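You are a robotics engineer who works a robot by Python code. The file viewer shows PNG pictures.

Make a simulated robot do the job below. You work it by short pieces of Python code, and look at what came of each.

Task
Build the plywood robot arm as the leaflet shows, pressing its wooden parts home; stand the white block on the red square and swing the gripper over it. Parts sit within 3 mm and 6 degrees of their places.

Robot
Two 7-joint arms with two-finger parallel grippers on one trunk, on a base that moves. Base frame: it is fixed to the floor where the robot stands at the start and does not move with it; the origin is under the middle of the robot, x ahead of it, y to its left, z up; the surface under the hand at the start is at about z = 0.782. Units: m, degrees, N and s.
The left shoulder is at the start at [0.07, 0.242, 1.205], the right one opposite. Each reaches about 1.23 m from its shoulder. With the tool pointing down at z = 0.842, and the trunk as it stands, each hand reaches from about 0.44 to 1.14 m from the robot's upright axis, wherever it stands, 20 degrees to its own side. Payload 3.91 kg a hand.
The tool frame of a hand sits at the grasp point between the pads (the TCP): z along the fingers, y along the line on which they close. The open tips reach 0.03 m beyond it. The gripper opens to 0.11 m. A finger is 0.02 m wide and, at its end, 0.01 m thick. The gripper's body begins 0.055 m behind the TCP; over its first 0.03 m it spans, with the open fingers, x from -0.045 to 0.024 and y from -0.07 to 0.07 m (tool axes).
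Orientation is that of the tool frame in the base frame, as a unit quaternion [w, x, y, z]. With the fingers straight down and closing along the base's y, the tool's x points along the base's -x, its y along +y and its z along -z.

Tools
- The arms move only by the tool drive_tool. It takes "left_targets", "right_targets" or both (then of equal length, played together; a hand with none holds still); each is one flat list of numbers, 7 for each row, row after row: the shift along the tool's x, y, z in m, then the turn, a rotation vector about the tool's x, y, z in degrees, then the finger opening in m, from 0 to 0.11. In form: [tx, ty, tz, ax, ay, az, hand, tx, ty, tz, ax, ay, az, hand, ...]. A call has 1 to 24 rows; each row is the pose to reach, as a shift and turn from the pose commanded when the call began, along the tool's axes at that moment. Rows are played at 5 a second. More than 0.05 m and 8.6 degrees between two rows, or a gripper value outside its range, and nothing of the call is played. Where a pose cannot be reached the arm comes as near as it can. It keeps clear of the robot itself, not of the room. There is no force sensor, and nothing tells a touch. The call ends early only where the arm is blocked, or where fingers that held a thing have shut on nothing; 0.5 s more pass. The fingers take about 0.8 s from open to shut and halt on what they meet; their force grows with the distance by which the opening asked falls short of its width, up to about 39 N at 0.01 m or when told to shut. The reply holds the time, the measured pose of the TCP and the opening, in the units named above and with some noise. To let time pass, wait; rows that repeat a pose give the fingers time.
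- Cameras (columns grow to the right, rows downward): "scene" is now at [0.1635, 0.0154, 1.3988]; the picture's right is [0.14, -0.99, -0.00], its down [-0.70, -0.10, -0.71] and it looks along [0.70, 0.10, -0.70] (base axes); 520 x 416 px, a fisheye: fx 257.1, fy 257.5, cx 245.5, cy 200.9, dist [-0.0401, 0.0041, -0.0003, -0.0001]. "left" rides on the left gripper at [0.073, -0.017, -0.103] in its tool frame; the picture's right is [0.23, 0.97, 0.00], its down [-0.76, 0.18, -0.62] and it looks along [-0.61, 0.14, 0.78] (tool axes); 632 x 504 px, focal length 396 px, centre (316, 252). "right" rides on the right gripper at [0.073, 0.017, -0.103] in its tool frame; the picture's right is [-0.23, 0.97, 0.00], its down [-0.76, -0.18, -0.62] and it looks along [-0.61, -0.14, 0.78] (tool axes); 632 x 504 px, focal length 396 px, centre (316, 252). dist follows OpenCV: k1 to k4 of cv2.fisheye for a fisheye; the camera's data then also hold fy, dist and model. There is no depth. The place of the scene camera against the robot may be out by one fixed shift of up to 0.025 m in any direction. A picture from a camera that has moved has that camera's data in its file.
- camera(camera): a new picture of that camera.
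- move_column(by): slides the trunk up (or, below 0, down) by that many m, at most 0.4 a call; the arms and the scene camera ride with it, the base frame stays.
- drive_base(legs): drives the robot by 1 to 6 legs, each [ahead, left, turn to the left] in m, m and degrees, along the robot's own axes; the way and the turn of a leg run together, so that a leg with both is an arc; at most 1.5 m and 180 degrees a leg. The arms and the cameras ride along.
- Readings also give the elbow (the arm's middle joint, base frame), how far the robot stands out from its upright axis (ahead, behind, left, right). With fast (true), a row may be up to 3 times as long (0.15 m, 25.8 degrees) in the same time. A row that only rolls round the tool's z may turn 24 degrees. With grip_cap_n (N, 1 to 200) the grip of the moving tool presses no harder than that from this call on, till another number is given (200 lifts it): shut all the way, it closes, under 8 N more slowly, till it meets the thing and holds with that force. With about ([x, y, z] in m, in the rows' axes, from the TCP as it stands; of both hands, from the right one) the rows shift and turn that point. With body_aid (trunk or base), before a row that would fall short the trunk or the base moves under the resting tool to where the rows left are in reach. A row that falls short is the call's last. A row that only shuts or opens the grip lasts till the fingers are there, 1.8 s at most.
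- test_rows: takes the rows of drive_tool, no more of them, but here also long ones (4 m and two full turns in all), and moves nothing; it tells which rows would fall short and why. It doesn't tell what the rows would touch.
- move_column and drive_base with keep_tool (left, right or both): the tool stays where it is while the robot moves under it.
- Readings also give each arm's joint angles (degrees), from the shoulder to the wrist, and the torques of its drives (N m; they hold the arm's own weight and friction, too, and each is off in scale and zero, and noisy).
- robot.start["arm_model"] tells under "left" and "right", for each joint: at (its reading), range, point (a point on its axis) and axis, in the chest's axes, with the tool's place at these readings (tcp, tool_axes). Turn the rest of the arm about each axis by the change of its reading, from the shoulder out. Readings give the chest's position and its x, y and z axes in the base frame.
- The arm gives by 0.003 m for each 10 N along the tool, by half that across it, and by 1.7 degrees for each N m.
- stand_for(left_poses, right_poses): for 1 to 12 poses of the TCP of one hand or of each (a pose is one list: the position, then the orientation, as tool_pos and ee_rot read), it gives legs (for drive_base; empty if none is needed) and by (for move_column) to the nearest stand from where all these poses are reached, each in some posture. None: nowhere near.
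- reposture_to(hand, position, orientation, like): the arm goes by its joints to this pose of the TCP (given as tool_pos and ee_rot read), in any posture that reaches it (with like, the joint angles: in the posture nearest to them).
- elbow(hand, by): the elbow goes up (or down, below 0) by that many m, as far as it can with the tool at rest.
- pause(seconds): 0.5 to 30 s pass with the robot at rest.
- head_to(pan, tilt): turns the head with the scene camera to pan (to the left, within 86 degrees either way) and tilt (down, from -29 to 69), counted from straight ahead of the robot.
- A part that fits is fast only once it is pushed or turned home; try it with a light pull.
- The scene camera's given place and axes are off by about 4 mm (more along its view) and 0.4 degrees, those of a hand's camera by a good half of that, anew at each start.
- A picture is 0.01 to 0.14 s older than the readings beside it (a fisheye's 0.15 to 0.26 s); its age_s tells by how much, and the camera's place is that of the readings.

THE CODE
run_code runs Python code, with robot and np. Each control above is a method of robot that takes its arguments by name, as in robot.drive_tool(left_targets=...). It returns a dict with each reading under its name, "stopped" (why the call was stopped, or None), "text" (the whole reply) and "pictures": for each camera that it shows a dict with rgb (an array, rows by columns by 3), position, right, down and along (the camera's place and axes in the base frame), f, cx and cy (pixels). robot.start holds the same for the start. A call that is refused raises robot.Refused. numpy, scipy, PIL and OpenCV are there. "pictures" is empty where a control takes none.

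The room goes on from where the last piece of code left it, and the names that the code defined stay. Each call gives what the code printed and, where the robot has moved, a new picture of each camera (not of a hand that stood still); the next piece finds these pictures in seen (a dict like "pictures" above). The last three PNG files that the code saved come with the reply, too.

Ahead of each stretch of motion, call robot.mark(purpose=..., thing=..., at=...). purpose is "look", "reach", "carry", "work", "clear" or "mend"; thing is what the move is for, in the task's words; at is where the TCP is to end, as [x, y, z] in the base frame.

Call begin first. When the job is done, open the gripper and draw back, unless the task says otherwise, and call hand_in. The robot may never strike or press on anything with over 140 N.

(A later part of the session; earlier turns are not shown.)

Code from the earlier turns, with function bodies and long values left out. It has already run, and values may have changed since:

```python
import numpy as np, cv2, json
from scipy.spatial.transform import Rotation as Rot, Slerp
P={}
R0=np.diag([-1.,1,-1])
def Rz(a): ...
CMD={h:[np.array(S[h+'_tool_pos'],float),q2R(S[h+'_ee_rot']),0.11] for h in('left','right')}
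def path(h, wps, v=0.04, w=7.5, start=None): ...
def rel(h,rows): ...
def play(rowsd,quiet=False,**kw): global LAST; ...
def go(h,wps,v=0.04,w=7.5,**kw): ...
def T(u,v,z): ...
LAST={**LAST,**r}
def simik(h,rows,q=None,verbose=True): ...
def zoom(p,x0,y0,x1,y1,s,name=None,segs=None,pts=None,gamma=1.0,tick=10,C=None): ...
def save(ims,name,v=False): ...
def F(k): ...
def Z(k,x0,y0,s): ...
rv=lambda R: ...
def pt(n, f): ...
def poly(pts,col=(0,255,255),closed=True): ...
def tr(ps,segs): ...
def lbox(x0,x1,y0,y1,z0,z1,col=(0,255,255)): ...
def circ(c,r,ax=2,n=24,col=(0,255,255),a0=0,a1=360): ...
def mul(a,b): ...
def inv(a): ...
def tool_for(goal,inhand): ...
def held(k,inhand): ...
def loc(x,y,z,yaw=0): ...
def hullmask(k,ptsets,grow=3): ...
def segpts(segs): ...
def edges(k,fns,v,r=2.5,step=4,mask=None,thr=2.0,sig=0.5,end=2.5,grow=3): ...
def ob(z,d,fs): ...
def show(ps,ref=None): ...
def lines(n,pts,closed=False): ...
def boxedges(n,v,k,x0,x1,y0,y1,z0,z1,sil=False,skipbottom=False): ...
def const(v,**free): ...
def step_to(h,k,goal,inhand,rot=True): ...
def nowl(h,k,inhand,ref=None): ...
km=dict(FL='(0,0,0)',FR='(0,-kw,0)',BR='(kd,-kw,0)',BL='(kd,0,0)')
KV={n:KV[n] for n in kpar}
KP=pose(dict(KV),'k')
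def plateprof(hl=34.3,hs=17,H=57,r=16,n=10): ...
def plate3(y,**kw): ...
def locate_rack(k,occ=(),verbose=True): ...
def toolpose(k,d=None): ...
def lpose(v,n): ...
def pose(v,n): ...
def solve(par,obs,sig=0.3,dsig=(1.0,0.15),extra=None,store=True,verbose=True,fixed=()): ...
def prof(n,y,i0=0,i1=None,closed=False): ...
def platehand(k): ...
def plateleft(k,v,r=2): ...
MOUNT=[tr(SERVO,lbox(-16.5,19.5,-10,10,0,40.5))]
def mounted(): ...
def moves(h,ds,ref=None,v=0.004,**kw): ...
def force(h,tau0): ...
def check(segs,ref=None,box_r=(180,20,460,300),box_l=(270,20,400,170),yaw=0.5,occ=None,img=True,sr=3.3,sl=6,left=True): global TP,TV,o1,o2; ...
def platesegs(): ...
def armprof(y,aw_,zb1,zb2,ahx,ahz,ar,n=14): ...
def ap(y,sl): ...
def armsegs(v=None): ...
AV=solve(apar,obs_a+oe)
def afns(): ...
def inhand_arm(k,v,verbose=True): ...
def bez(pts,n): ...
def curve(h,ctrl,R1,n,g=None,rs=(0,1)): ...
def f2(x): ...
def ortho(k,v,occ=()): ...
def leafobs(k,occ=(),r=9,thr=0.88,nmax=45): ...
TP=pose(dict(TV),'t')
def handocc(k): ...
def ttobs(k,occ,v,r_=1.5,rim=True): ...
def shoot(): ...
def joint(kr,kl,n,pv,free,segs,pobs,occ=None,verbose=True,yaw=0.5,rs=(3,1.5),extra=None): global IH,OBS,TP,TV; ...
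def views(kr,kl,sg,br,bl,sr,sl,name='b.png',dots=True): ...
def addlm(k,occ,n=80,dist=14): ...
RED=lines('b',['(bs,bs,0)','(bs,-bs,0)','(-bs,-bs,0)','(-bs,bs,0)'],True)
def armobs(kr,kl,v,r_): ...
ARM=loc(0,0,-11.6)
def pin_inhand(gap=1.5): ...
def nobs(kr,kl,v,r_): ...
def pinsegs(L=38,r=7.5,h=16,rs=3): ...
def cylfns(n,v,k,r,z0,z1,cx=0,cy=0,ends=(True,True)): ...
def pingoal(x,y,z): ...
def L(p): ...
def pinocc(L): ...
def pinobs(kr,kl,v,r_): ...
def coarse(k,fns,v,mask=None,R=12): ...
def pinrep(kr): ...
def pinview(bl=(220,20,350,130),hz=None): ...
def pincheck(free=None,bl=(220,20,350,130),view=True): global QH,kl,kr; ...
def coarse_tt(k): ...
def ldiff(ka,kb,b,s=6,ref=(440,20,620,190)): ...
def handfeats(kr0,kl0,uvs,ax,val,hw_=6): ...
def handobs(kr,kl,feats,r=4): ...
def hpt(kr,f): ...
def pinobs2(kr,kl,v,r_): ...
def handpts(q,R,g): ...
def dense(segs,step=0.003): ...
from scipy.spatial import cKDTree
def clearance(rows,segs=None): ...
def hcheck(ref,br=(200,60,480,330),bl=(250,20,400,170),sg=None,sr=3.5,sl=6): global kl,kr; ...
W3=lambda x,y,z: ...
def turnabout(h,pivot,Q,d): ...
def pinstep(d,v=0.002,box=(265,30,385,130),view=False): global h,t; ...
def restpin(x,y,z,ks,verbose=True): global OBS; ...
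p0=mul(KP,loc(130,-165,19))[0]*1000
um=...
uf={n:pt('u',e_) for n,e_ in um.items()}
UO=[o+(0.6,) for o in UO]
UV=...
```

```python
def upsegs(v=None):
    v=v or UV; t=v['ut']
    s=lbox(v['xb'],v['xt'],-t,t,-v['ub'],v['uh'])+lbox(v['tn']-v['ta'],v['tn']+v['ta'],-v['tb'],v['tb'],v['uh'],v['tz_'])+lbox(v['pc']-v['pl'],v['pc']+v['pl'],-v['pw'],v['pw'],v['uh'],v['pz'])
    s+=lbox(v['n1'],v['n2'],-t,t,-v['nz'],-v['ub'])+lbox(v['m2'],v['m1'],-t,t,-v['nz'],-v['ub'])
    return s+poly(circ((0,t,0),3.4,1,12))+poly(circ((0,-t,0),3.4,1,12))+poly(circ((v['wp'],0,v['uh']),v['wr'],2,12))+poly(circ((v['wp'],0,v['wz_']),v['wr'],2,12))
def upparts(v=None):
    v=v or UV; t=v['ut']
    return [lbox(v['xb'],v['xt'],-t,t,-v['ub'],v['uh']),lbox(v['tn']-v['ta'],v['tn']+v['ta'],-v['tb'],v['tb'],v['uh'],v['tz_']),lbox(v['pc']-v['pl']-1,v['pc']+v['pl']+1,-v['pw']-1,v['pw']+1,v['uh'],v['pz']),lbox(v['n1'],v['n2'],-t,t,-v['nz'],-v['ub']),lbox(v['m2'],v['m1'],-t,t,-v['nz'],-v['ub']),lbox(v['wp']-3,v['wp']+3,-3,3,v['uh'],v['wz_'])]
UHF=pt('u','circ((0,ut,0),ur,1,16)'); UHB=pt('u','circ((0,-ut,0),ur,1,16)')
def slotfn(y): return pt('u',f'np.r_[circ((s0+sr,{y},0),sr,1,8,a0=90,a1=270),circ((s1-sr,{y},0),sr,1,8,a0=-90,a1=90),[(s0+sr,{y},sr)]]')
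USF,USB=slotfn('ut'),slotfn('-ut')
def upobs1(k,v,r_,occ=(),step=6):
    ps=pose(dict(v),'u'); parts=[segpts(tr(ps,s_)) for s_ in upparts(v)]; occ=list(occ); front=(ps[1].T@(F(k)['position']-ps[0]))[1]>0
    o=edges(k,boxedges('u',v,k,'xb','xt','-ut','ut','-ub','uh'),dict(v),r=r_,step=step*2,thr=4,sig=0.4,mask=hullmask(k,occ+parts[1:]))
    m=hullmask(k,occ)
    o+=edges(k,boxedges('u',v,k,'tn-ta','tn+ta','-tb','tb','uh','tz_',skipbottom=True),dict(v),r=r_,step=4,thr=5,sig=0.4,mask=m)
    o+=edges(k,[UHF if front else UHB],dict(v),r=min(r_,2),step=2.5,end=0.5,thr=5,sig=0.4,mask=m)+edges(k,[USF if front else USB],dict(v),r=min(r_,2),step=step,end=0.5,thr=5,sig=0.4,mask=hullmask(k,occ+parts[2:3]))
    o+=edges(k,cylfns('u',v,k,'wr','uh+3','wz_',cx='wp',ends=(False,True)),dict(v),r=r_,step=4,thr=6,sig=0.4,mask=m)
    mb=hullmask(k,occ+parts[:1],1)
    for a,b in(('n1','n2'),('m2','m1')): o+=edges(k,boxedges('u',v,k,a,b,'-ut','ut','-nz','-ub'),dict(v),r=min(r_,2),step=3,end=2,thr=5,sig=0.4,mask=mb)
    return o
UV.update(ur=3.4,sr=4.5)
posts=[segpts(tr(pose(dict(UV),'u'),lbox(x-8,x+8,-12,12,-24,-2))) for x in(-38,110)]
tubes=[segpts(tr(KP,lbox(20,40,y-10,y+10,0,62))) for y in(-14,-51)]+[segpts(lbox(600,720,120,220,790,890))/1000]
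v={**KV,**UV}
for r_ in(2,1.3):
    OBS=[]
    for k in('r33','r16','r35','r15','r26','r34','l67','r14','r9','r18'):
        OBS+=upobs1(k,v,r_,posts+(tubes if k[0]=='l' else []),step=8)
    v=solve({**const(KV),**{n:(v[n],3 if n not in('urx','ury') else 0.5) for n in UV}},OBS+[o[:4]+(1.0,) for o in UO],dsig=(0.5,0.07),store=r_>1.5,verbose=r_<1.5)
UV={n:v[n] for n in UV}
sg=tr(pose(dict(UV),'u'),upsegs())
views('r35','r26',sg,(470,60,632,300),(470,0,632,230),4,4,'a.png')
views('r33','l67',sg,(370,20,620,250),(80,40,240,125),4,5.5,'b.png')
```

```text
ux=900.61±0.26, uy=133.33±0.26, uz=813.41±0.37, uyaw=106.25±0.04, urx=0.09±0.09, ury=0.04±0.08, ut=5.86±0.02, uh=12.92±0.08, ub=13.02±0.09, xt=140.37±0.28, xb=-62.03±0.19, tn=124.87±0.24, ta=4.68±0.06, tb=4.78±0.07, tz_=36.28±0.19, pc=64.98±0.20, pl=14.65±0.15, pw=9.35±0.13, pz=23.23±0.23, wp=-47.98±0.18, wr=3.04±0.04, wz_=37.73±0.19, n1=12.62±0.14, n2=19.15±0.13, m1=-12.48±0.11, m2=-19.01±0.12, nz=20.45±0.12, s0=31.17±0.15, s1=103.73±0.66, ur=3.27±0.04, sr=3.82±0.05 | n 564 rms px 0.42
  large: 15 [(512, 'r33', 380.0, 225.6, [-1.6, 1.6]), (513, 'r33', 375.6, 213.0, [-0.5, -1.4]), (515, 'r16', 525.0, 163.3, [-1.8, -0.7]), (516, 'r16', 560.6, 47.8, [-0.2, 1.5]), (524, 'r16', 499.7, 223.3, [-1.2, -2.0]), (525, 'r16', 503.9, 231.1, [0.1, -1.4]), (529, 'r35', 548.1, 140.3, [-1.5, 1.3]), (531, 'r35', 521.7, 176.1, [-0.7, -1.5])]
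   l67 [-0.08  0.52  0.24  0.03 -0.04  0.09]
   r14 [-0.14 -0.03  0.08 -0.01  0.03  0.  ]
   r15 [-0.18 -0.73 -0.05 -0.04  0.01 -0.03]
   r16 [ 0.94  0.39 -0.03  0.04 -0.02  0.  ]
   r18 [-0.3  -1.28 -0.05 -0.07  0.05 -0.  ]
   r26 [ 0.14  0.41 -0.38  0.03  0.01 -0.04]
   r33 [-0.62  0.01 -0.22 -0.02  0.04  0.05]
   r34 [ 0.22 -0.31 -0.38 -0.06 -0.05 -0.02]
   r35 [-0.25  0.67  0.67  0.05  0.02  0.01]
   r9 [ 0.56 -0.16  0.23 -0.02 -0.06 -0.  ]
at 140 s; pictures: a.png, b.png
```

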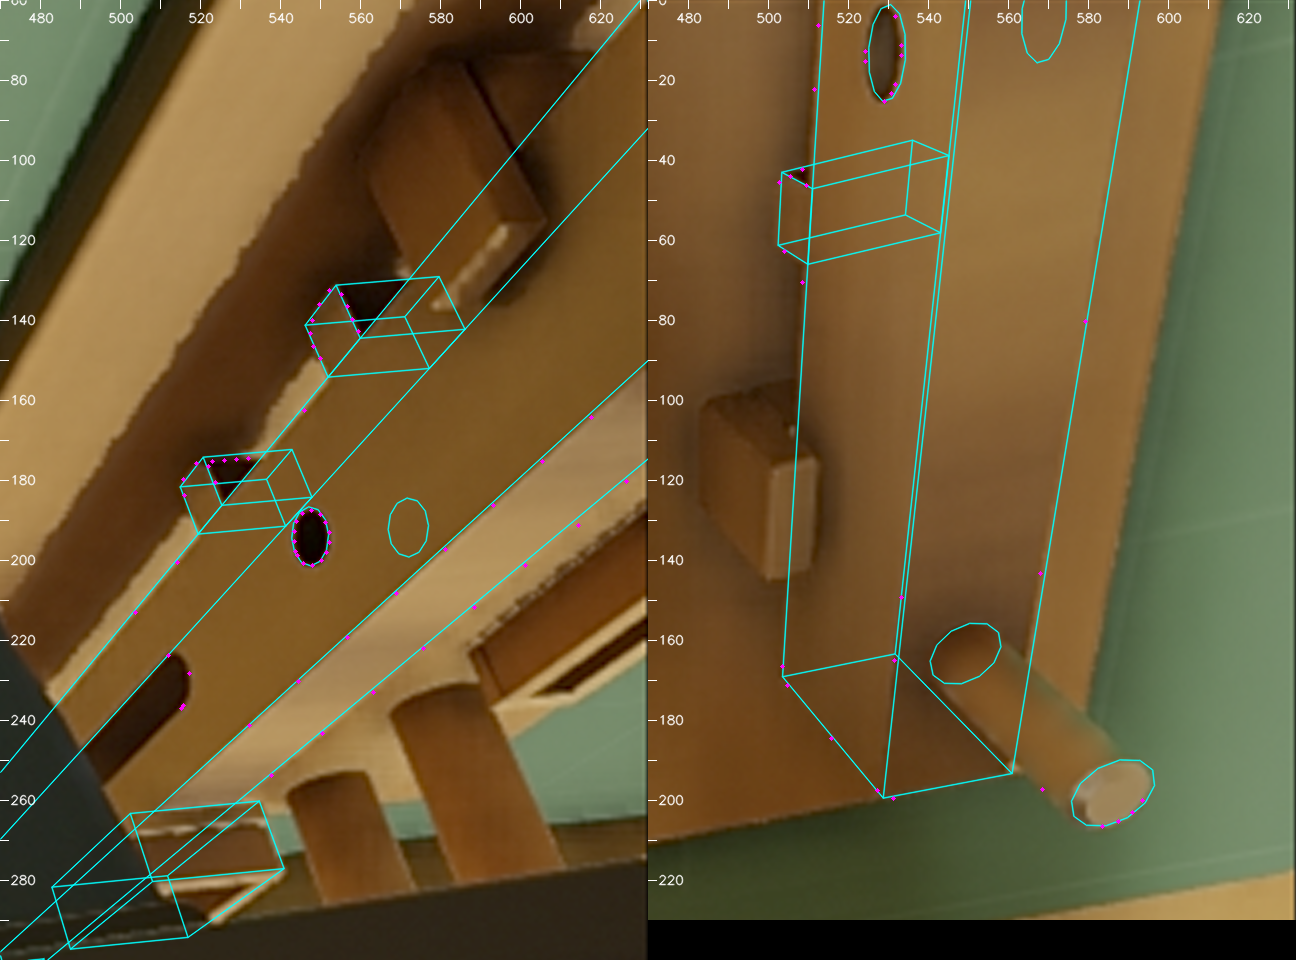

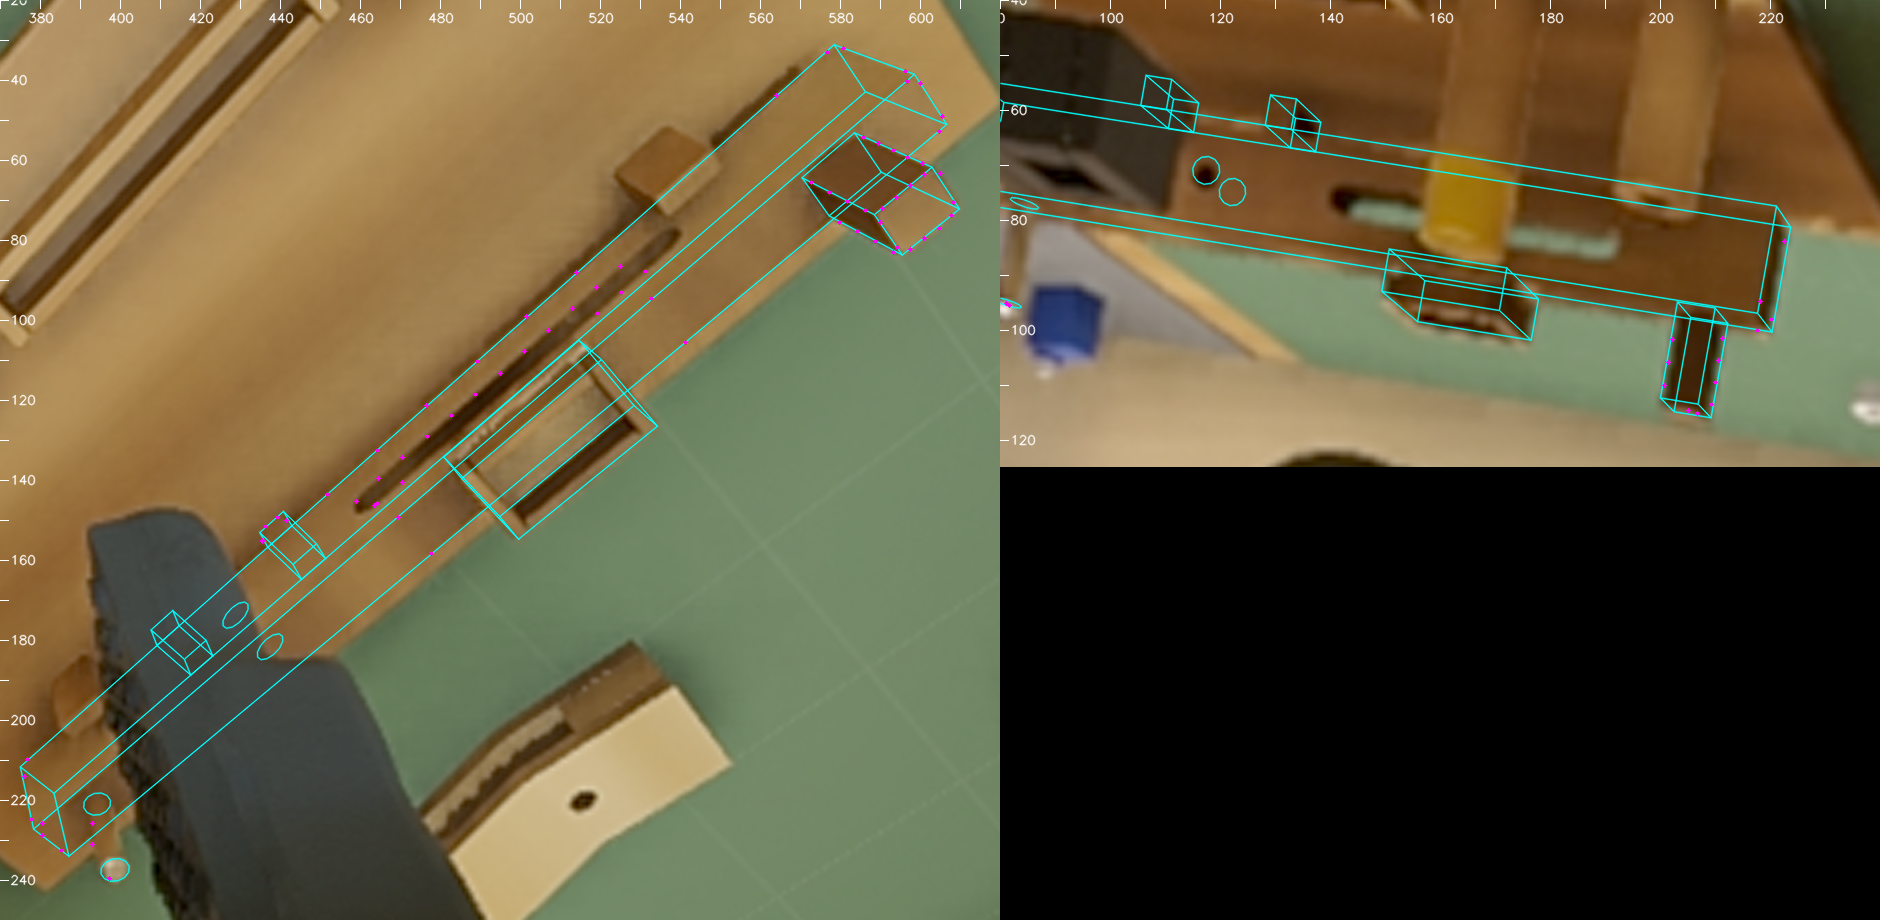

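```python
TF=(np.zeros(3),Rz(16.3))
print(T(0.706,-0.027,0.885), mul(TF,loc(706,-27,885))[0])
def mountsegs(): return [(TP[0]+TP[1]@np.array(s_[0]),TP[0]+TP[1]@np.array(s_[1])) for m in MOUNT for s_ in m]
def gridsegs(a,b,c_,n=12): a,b,c_=map(np.array,(a,b,c_)); return [(a+(b-a)*t_,c_+(b-a)*t_) for t_ in np.linspace(0,1,n)]
OBST=dict(gp=tr(TF,lbox(690,722,-44,-10,782,887)),tubes=tr(KP,lbox(20,40,-61,-4,0,60)),leaf=gridsegs(T(0.86,0.09,0.782),T(0.86,0.45,0.782),T(1.0,0.09,1.06),40))
def clear_all(rows,**extra):
    for n,s_ in {**OBST,'mount':mountsegs(),**extra}.items(): print(n,clearance(rows,s_))
UP=pose(dict(UV),'u'); IHu=loc(-29.5,0,-19)
pg,Rg=tool_for(UP,IHu); pre=pg+[0,0,0.04]
c=CMD['right'][0]
rows=curve('right',[c+np.array([0.0,-0.05,0.10]),pre+np.array([-0.05,0.02,0.13]),pre],Rg,19,g=0.034)
clear_all(rows,up=tr(UP,upsegs())); simik('right',rows)
print([round(np.degrees(Rot.from_matrix(a[1].T@b[1]).magnitude()),1) for a,b in zip(rows,rows[1:])][:3],[round(np.linalg.norm(a[0]-b[0])*1000) for a,b in zip(rows,rows[1:])])
print(robot.test_rows(right_targets=rel('right',rows))['text'])
```

```text
[0.6852 0.1722 0.885 ] [0.6852 0.1722 0.885 ]
gp [38, 49, 60, 70, 68, 61, 57, 57, 61, 69, 78, 87, 94, 94, 95, 98, 103, 110, 117]
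tubes [127, 124, 120, 116, 112, 109, 105, 101, 95, 89, 82, 77, 73, 69, 66, 65, 66, 70, 73]
leaf [180, 184, 185, 185, 184, 181, 171, 160, 150, 142, 137, 132, 131, 119, 107, 104, 111, 125, 140]
mount [27, 35, 37, 47, 61, 74, 77, 78, 88, 106, 129, 155, 181, 201, 214, 217, 216, 216, 215]
up [213, 208, 202, 195, 187, 179, 170, 161, 151, 137, 123, 109, 96, 83, 74, 59, 44, 26, 14]
right end q [ 38.  41. -52.  94.  54. -91. -16.] elbow(T) [ 0.7279 -0.5708  1.0854] max elbow v -0.4234860568768697 min elbow z 1.085378378360537 max err 1.148312421351621e-06
[np.float64(7.4), np.float64(7.4), np.float64(7.4)] [17, 17, 17, 18, 19, 19, 20, 21, 21, 22, 22, 22, 22, 21, 21, 21, 21, 22]
every row is in reach
at 140 s; pictures: scene
```

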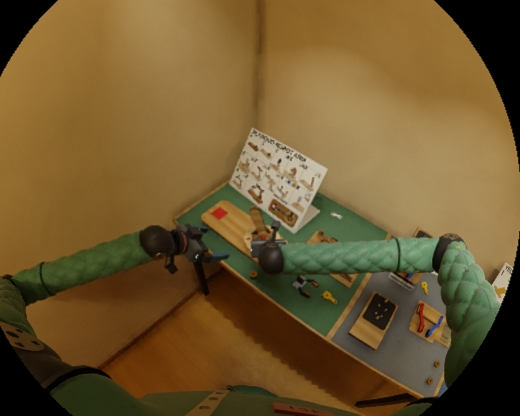

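```python
robot.mark(purpose='reach',thing='upper arm',at=[float(x) for x in pg])
play({'right':rows})
kr,kl=shoot()
def locate_up(k,rs=(3,1.5)):
    global OBS
    v={**KV,**UV}
    coarse(k,boxedges('u',v,k,'xb','xt','-ut','ut','-ub','uh')+boxedges('u',v,k,'tn-ta','tn+ta','-tb','tb','uh','tz_')+lines('k',[km[n] for n in('BL','FL','FR','BR')],True),dict(v))
    for r_ in rs:
        OBS=upobs1(k,v,r_,posts)+edges(k,lines('k',[km[n] for n in('BL','FL','FR','BR')],True)+lines('k',[km[n] for n in('1Lf','1Lb','1Rb','1Rf')],True),dict(v),r=r_,step=10,mask=hullmask(k,[segpts(tr(UP,s_)) for s_ in upparts()]+tubes),thr=10,sig=0.4)
        solve(const(v),OBS,verbose=r_==rs[-1])
locate_up(kr); show(held(kr,loc(0,0,0)),UP)
views(kr,kl,tr(UP,upsegs()),(100,0,560,340),(60,30,260,180),2.6,3.5)
```

```text
right pos [0.8915 0.161  0.8714] err mm [-0.9 -0.7 -1. ] rot err [-0.19 -0.03  0.1 ] grip 0.0332 
   q [38.3, 41.2, -52.5, 94.1, 53.5, -90.3, -15.8] tau [39.98, 10.16, 14.26, 13.77, -0.33, -0.39, 0.63] t 144.4
 | n 142 rms px 0.48
  large: 2 [(53, 'r76', 335.8, 189.3, [-1.5]), (104, 'r76', 516.1, 207.4, [-1.3])]
   r76 [ 3.54  3.62 -0.28 -0.15  0.78 -0.12]
[32.73  1.46 57.18] ypr [-0.15  0.05  0.74]
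at 144 s; pictures: scene, right, b.png
```

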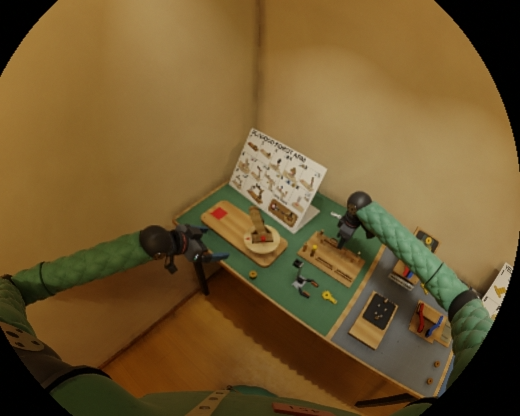

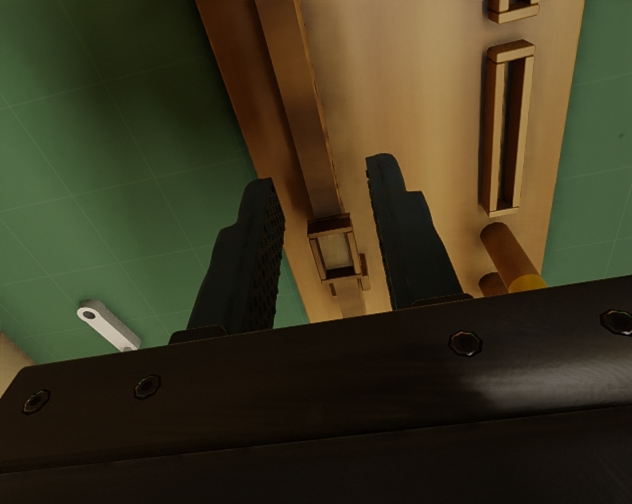

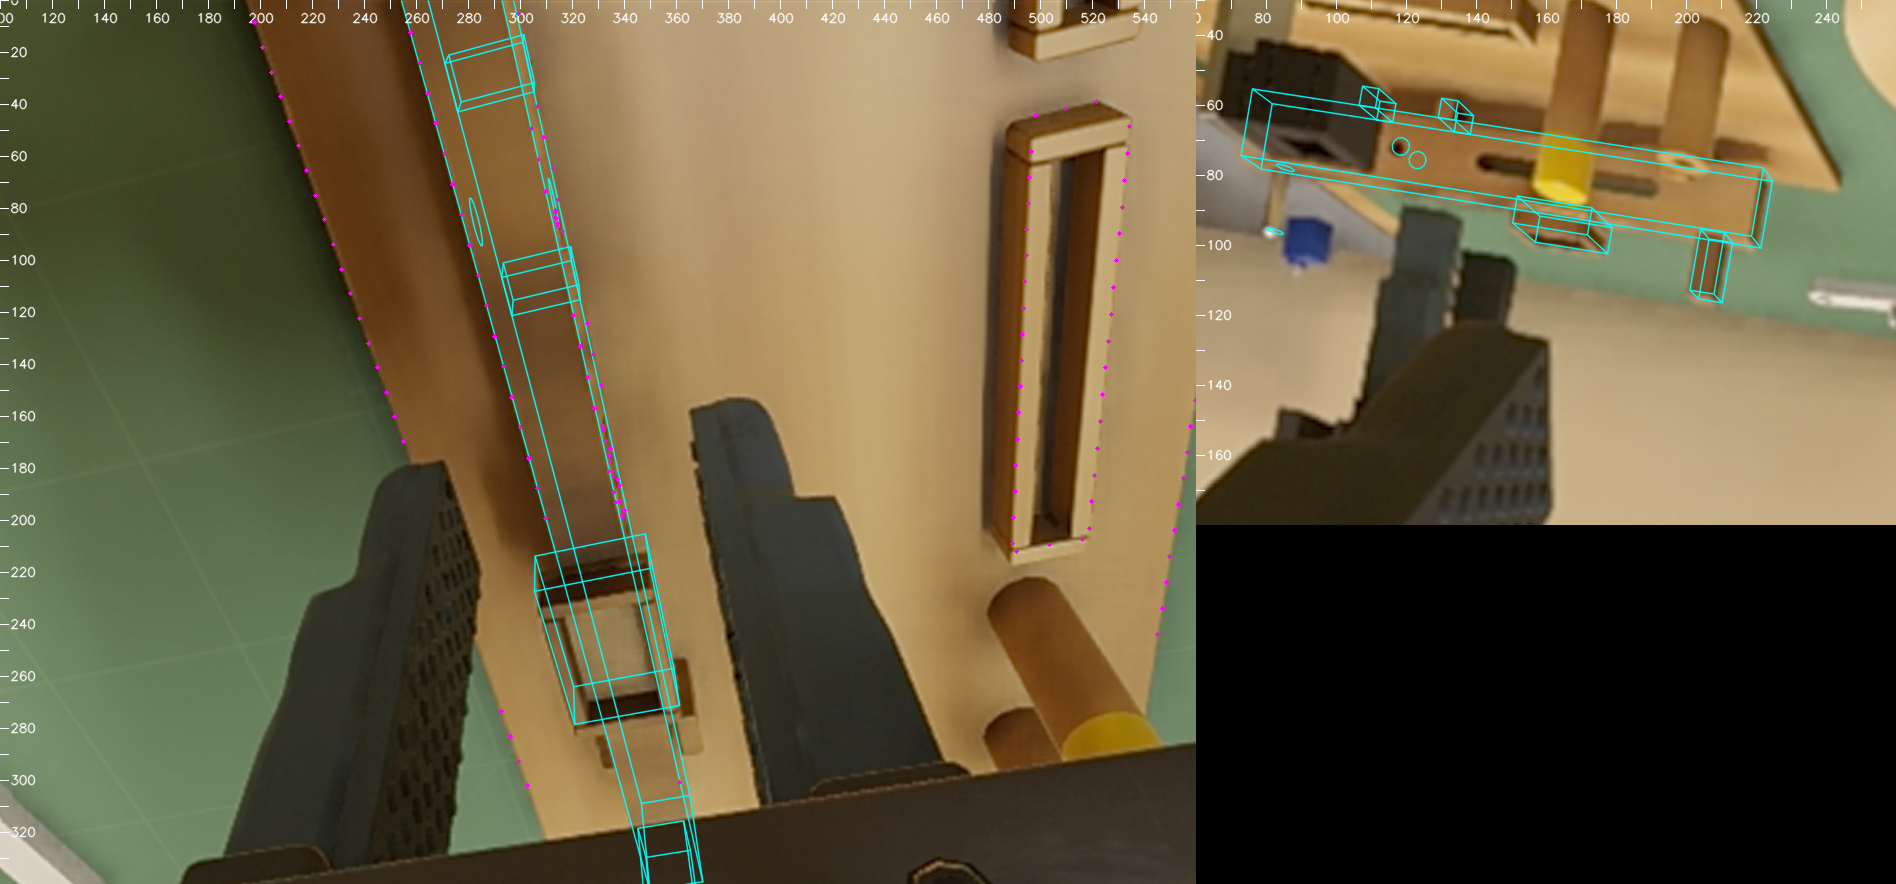

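```python
P[kr].pop('delta')
kf={n:pt('k',e_) for n,e_ in km.items()}
z=Z(kr,100,0,2.6)
man=[o+(0.6,) for o in ob(z,{'1Rb':(1029,143),'1Rf':(1131,122),'1Lf':(1084,547),'1Lb':(1012,561)},kf)+ob(z,dict(Pmm=(538,607),Pmp=(655,588),Ppp=(682,715),Ppm=(578,735)),uf)]
v={**KV,**UV}; solve(const(v),man)
PKT=lines('u',[um[n] for n in('Ppp','Ppm','Pmm','Pmp')],True)
def locate_up(k,rs=(2,1.3),man=[]):
    global OBS
    v={**KV,**UV}
    for r_ in rs:
        OBS=man+edges(k,boxedges('u',v,k,'xb','xt','-ut','ut','-ub','uh'),dict(v),r=r_,step=10,thr=4,sig=0.4,mask=hullmask(k,[segpts(tr(UP,s_)) for s_ in upparts()[1:3]]))+edges(k,PKT,dict(v),r=r_,step=4,thr=6,sig=0.4)+edges(k,lines('k',[km[n] for n in('BL','FL','FR','BR')],True)+lines('k',[km[n] for n in('1Lf','1Lb','1Rb','1Rf')],True),dict(v),r=r_,step=8,mask=hullmask(k,[segpts(tr(UP,s_)) for s_ in upparts()]+tubes),thr=10,sig=0.4)
        solve(const(v),OBS,verbose=r_==rs[-1])
locate_up(kr,man=man); show(held(kr,loc(0,0,0)),UP)
views(kr,kl,tr(UP,upsegs()),(240,140,420,340),(60,30,260,180),5,3.5)
```

```text
| n 8 rms px 0.81
  large: 2 [(2, 'r76', 516.9, 210.4, [1.4, 1.0]), (5, 'r76', 351.9, 226.2, [-0.9, -1.5])]
   r76 [ 2.77 -0.81  0.77  0.09  0.12 -0.23]
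 | n 208 rms px 0.55
  large: 3 [(1, 'r76', 535.0, 46.9, [-0.3, -1.4]), (3, 'r76', 489.2, 215.8, [-1.3, 1.2]), (6, 'r76', 362.3, 275.0, [0.1, 1.8])]
   r76 [ 4.56  0.26 -0.31 -0.15  0.8  -0.13]
[29.22  1.45 57.14] ypr [-0.16  0.05  0.77]
at 144 s; pictures: b.png
```

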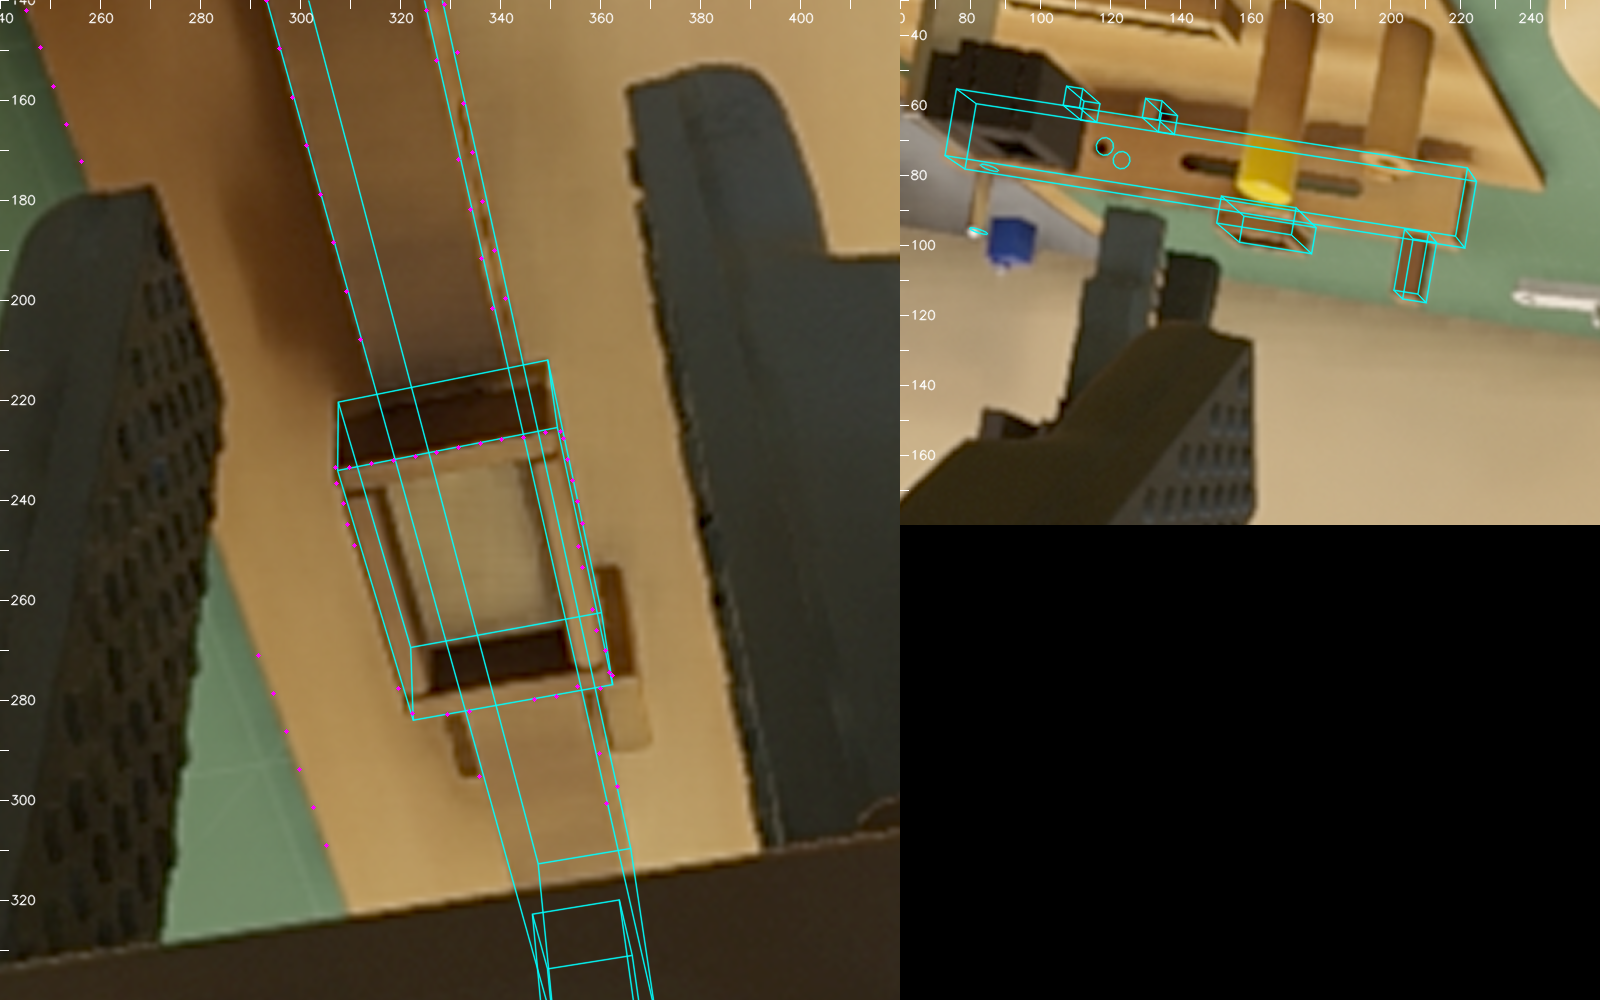

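```python
v=solve({**const(KV,kd=0.3,hx=0.3,hw=0.2,hl=0.3),**const(UV,ux=0.7,uy=0.7,uz=0.3,uyaw=0.1,pw=0.2,pl=0.2)},OBS)
UP2=pose(dict(v),'u'); show(held(kr,loc(0,0,0)),UP2)
p,R=step_to('right',kr,UP2,IHu); print(np.round((p-pg)*1000,2),rv(R@Rg.T))
```

```text
kd=148.05±0.24, hx=29.21±0.08, hw=7.21±0.03, hl=39.52±0.10, ux=900.13±0.23, uy=133.56±0.25, uz=813.48±0.26, uyaw=106.08±0.05, pl=14.66±0.08, pw=9.62±0.06 | n 208 rms px 0.41
  large: 3 [(1, 'r76', 535.0, 46.9, [-0.3, -2.1]), (3, 'r76', 489.2, 215.8, [-0.5, 1.3]), (6, 'r76', 362.3, 275.0, [0.1, 2.0])]
   r76 [ 3.25 -0.36  0.11 -0.    0.47 -0.19]
[28.7   1.86 57.65] ypr [-0.05  0.    0.41]
[1.51 1.24 1.34] [ 0.1139 -0.3896  0.0488]
at 144 s; pictures: none, as the robot has not moved
```

```python
UV.update({n:v[n] for n in('ux','uy','uz','uyaw','pw','pl')}); UP=pose(dict(UV),'u')
p,R=step_to('right',kr,UP,IHu,rot=False)
go('right',[(p+[0,0,0.012],R,0.026,0.014),(p,R,0.022,0.006)])
tau0=np.array(LAST['right_joint torques'])
kr,kl=shoot(); P[kr]['delta']=P['r76']['delta']*0.7
coarse(kr,boxedges('u',UV,kr,'xb','xt','-ut','ut','-ub','uh')+PKT*4,dict(UV),R=6)
locate_up(kr); show(held(kr,loc(0,0,0)),UP); show(held(kr,loc(0,0,-19)),UP)
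views(kr,kl,tr(UP,upsegs()),(200,0,460,340),(60,30,260,180),3,4.5)
```

```text
right pos [0.8939 0.1624 0.8334] err mm [-0.1 -0.6 -0.3] rot err [-0.37  0.1   0.26] grip 0.022 
   q [37.2, 39.8, -53.4, 90.5, 52.1, -87.6, -17.3] tau [41.14, 10.14, 15.18, 14.69, -0.37, -0.42, 0.72] t 145.5
 | n 140 rms px 0.30
   r77 [ 0.39 -0.26  1.17 -0.03  0.11 -0.28]
[30.88 -0.22 19.69] ypr [-0.06  0.36  0.29]
[30.76 -0.12  0.69] ypr [-0.06  0.36  0.29]
at 146 s; pictures: scene, right, b.png
```

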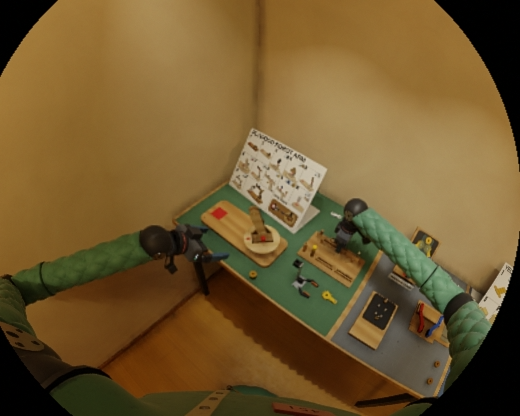

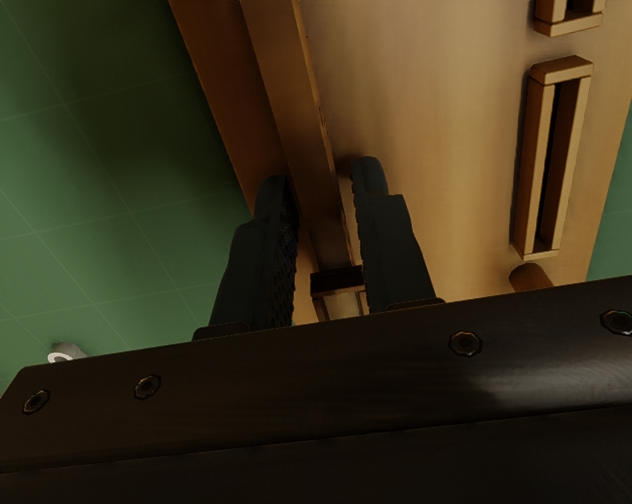

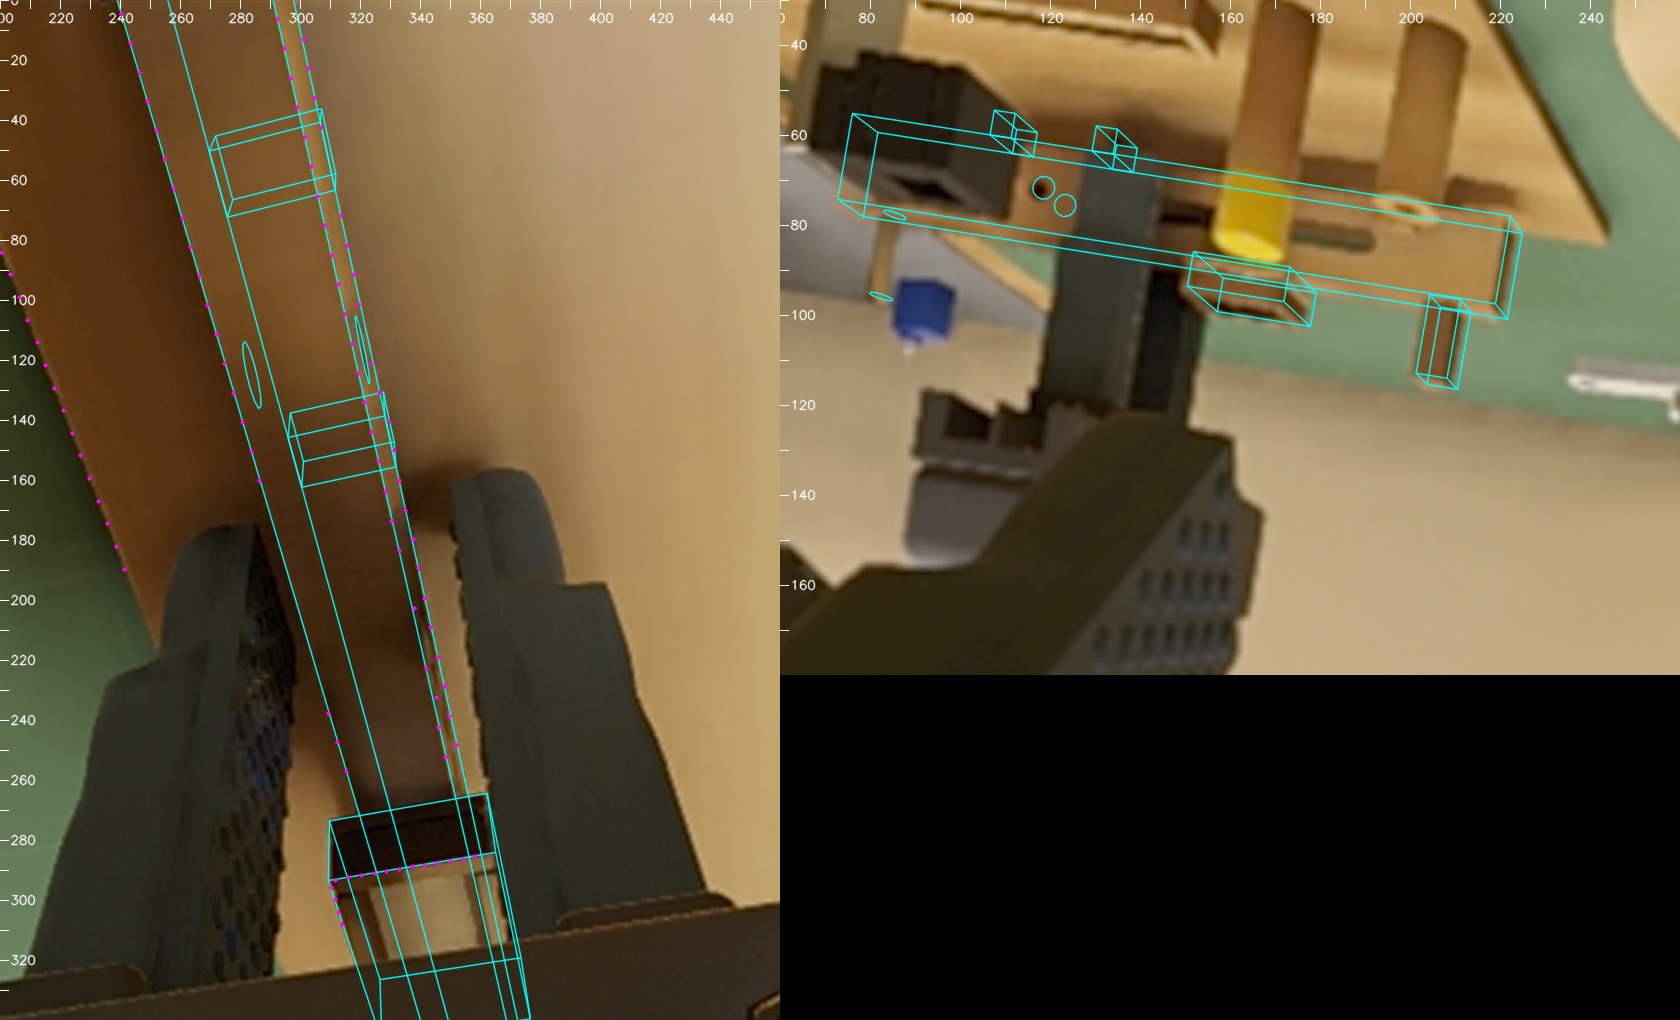

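```python
go('right',[(None,None,0.0)],grip_cap_n=200); force('right',tau0)
kr,kl=shoot(); P[kr]['delta']=P['r77']['delta']*1
coarse(kr,boxedges('u',UV,kr,'xb','xt','-ut','ut','-ub','uh')+PKT*4+lines('k',[km[n] for n in('1Lf','1Lb','1Rb','1Rf')],True),{**KV,**UV},R=6)
locate_up(kr); show(held(kr,loc(0,0,0)),UP)
IHu=mul(inv(held(kr,loc(0,0,0))),UP); KU=kr
def partclear(rows,IH_,segs,**extra):
    X=dense(tr(loc(0,0,0),segs))
    for n,s_ in {**OBST,'mount':mountsegs(),**extra}.items():
        t=cKDTree(dense(s_)); out=[]
        for p,R,g in rows:
            ps=mul((p,R@R0),IH_); out.append(round(t.query(ps[0]+X@ps[1].T)[0].min()*1000))
        print('part-'+n,out)
def lefthand():
    X=handpts(*CMD['left']); return [(x,x+1e-4) for x in X]
FORK=loc(34.3,0,138.1)
p1,R1=tool_for(mul(TP,loc(34.3,0,138.1+44)),IHu)
c,R,_=CMD['right']
rows=path('right',[(c+[0,0,0.008],None,None,0.008),(c+[0,0,0.028],None,None,0.02)])
sv=CMD['right']; CMD['right']=list(rows[-1])
rows+=curve('right',[c+[0,0,0.17],p1+np.array([0.04,-0.04,0.09]),p1],R1,15,rs=(0.15,0.9)); CMD['right']=sv
clear_all(rows,left=lefthand()); partclear(rows,IHu,upsegs(),left=lefthand()); simik('right',rows)
print([round(np.linalg.norm(a[0]-b[0])*1000) for a,b in zip(rows,rows[1:])])
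print(robot.test_rows(right_targets=rel('right',rows))['text'])
```

```text
right pos [0.8937 0.1622 0.8336] err mm [-0.3 -0.8 -0.1] rot err [-0.01 -0.17  0.17] grip 0.0114 
   q [37.1, 40.0, -53.4, 90.8, 51.9, -87.2, -17.2] tau [41.15, 7.7, 15.64, 14.69, -0.3, -0.29, 0.69] t 146.3
force by hand (turntable axes) [ 1.  -0.7  0. ]
 | n 124 rms px 0.43
  large: 1 [(77, 'r78', 557.0, 258.5, [1.3])]
   r78 [-0.47 -1.56  0.34  0.07  0.2  -0.12]
[29.3   0.13 18.4 ] ypr [ 0.02 -0.07  0.01]
gp [113, 116, 124, 134, 143, 146, 141, 140, 145, 155, 170, 187, 205, 222, 234, 241, 243]
tubes [52, 70, 85, 82, 84, 95, 113, 134, 152, 169, 188, 209, 228, 245, 257, 265, 266]
leaf [139, 140, 136, 127, 110, 96, 94, 107, 127, 143, 164, 187, 208, 225, 238, 245, 245]
mount [207, 212, 219, 222, 217, 205, 189, 173, 159, 136, 107, 82, 61, 47, 40, 31, 21]
left [354, 353, 349, 339, 322, 303, 283, 262, 243, 226, 211, 196, 176, 158, 141, 125, 110]
part-gp [172, 172, 170, 165, 154, 145, 140, 140, 141, 149, 158, 170, 180, 190, 198, 202, 200]
part-tubes [69, 70, 69, 71, 77, 91, 106, 125, 144, 160, 173, 187, 197, 205, 211, 213, 209]
part-leaf [74, 73, 70, 62, 60, 74, 101, 127, 148, 160, 170, 175, 182, 191, 198, 202, 202]
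part-mount [192, 192, 188, 180, 166, 153, 134, 106, 76, 47, 33, 37, 42, 43, 33, 21, 11]
part-left [410, 404, 394, 380, 356, 329, 300, 270, 241, 215, 182, 153, 128, 105, 86, 70, 60]
right end q [  57.   14.  -65.   92.   58. -105.  -35.] elbow(T) [ 0.739  -0.2783  1.1316] max elbow v -0.2782772622383081 min elbow z 1.0772830591720752 max err 7.620808532899251e-05
[20, 29, 30, 32, 34, 36, 38, 38, 38, 37, 35, 33, 29, 26, 23, 21]
every row is in reach
at 146 s; pictures: scene, right
```

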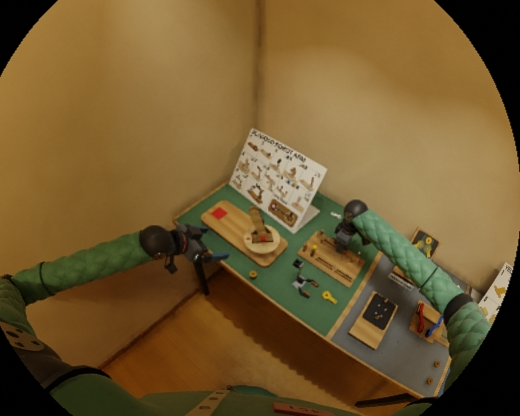

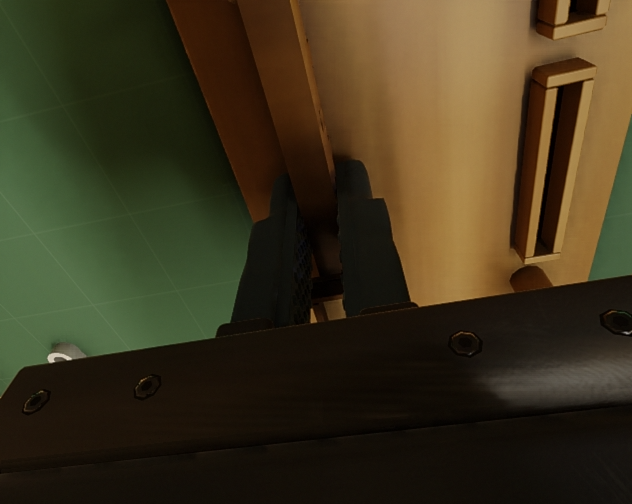

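```python
rows=path('right',[(c+[0,0,0.008],None,None,0.008),(c+[0,0,0.028],None,None,0.02)])
sv=CMD['right']; CMD['right']=list(rows[-1])
rows+=curve('right',[c+[0,0,0.17],p1+np.array([0.035,-0.035,0.085]),p1+[0,0,0.008]],R1,15,rs=(0.15,0.9)); CMD['right']=sv
rows+=[(p1,R1,0.0)]
partclear(rows,IHu,upsegs())
robot.mark(purpose='carry',thing='upper arm',at=[float(x) for x in p1-[0,0,0.044]])
play({'right':rows}); tau0=np.array(LAST['right_joint torques'])
kr,kl=shoot()
save([zoom(kr,0,0,632,400,1.5,gamma=0.65,segs=tr(held(kr,IHu),upsegs())+tr(mul(TP,ARM),armsegs())),zoom(kl,0,0,632,400,1.5,gamma=0.65,segs=tr(held(kr,IHu),upsegs())+tr(mul(TP,ARM),armsegs()))],'a.png')
```

```text
part-gp [172, 172, 170, 165, 154, 144, 139, 138, 140, 148, 158, 171, 182, 192, 202, 207, 205, 200]
part-tubes [69, 70, 69, 70, 76, 90, 105, 124, 143, 159, 172, 188, 199, 208, 215, 219, 216, 209]
part-leaf [74, 73, 70, 62, 60, 74, 101, 127, 148, 160, 170, 175, 184, 194, 201, 206, 206, 202]
part-mount [192, 192, 188, 179, 165, 152, 132, 104, 74, 44, 31, 38, 43, 45, 36, 27, 17, 11]
right pos [0.5951 0.3918 1.0459] err mm [ 0.  -0.2 -0.9] rot err [ 0.06 -0.2  -0.01] grip 0.0114 
   q [63.5, 16.7, -73.3, 93.5, 64.3, -98.9, -30.8] tau [52.11, -7.95, 16.75, 11.37, -0.35, -0.48, 0.55] t 150.4
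at 150 s; pictures: scene, right, a.png
```

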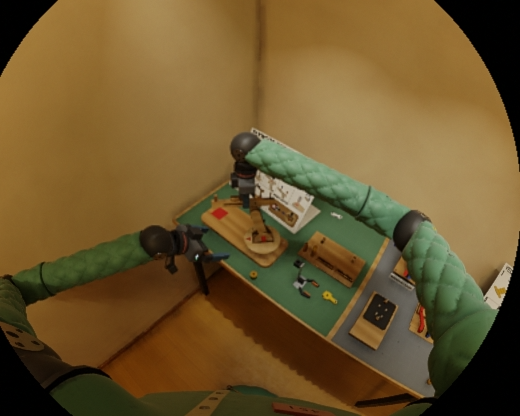

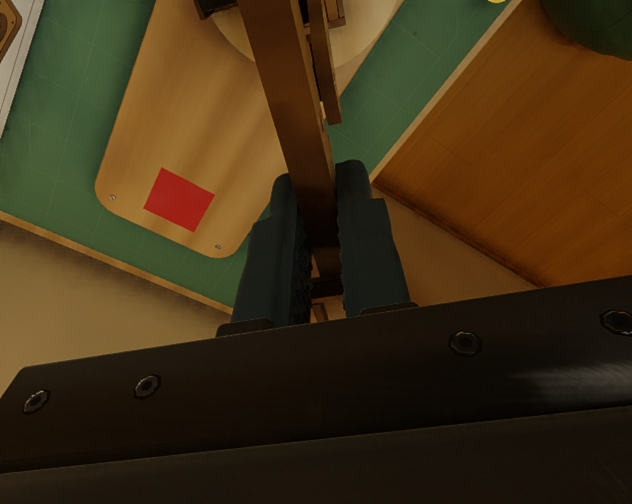

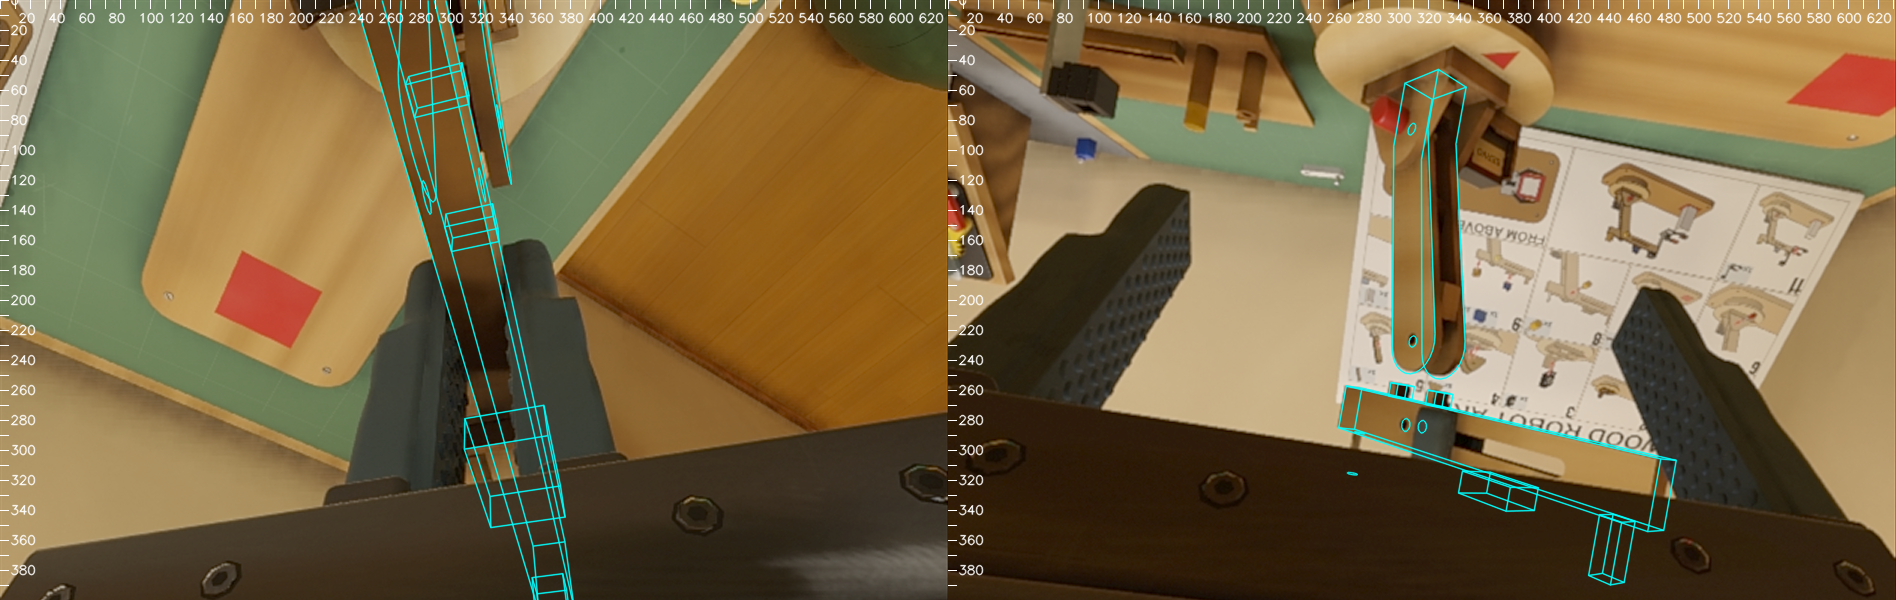

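```python
save([zoom(kr,270,0,380,170,6,gamma=0.5),zoom(kl,250,170,390,310,7,gamma=0.55)],'a.png')
zoom(kl,370,260,510,360,9,'b.png',gamma=0.55)
print(RED, len(RED))
```

```text
[<function pt.<locals>.fn at 0x7fe4e38ff380>, <function pt.<locals>.fn at 0x7fe4e38fff60>, <function pt.<locals>.fn at 0x7fe4e38ff2e0>, <function pt.<locals>.fn at 0x7fe4e38ff420>] 4
at 150 s; pictures: a.png, b.png
```

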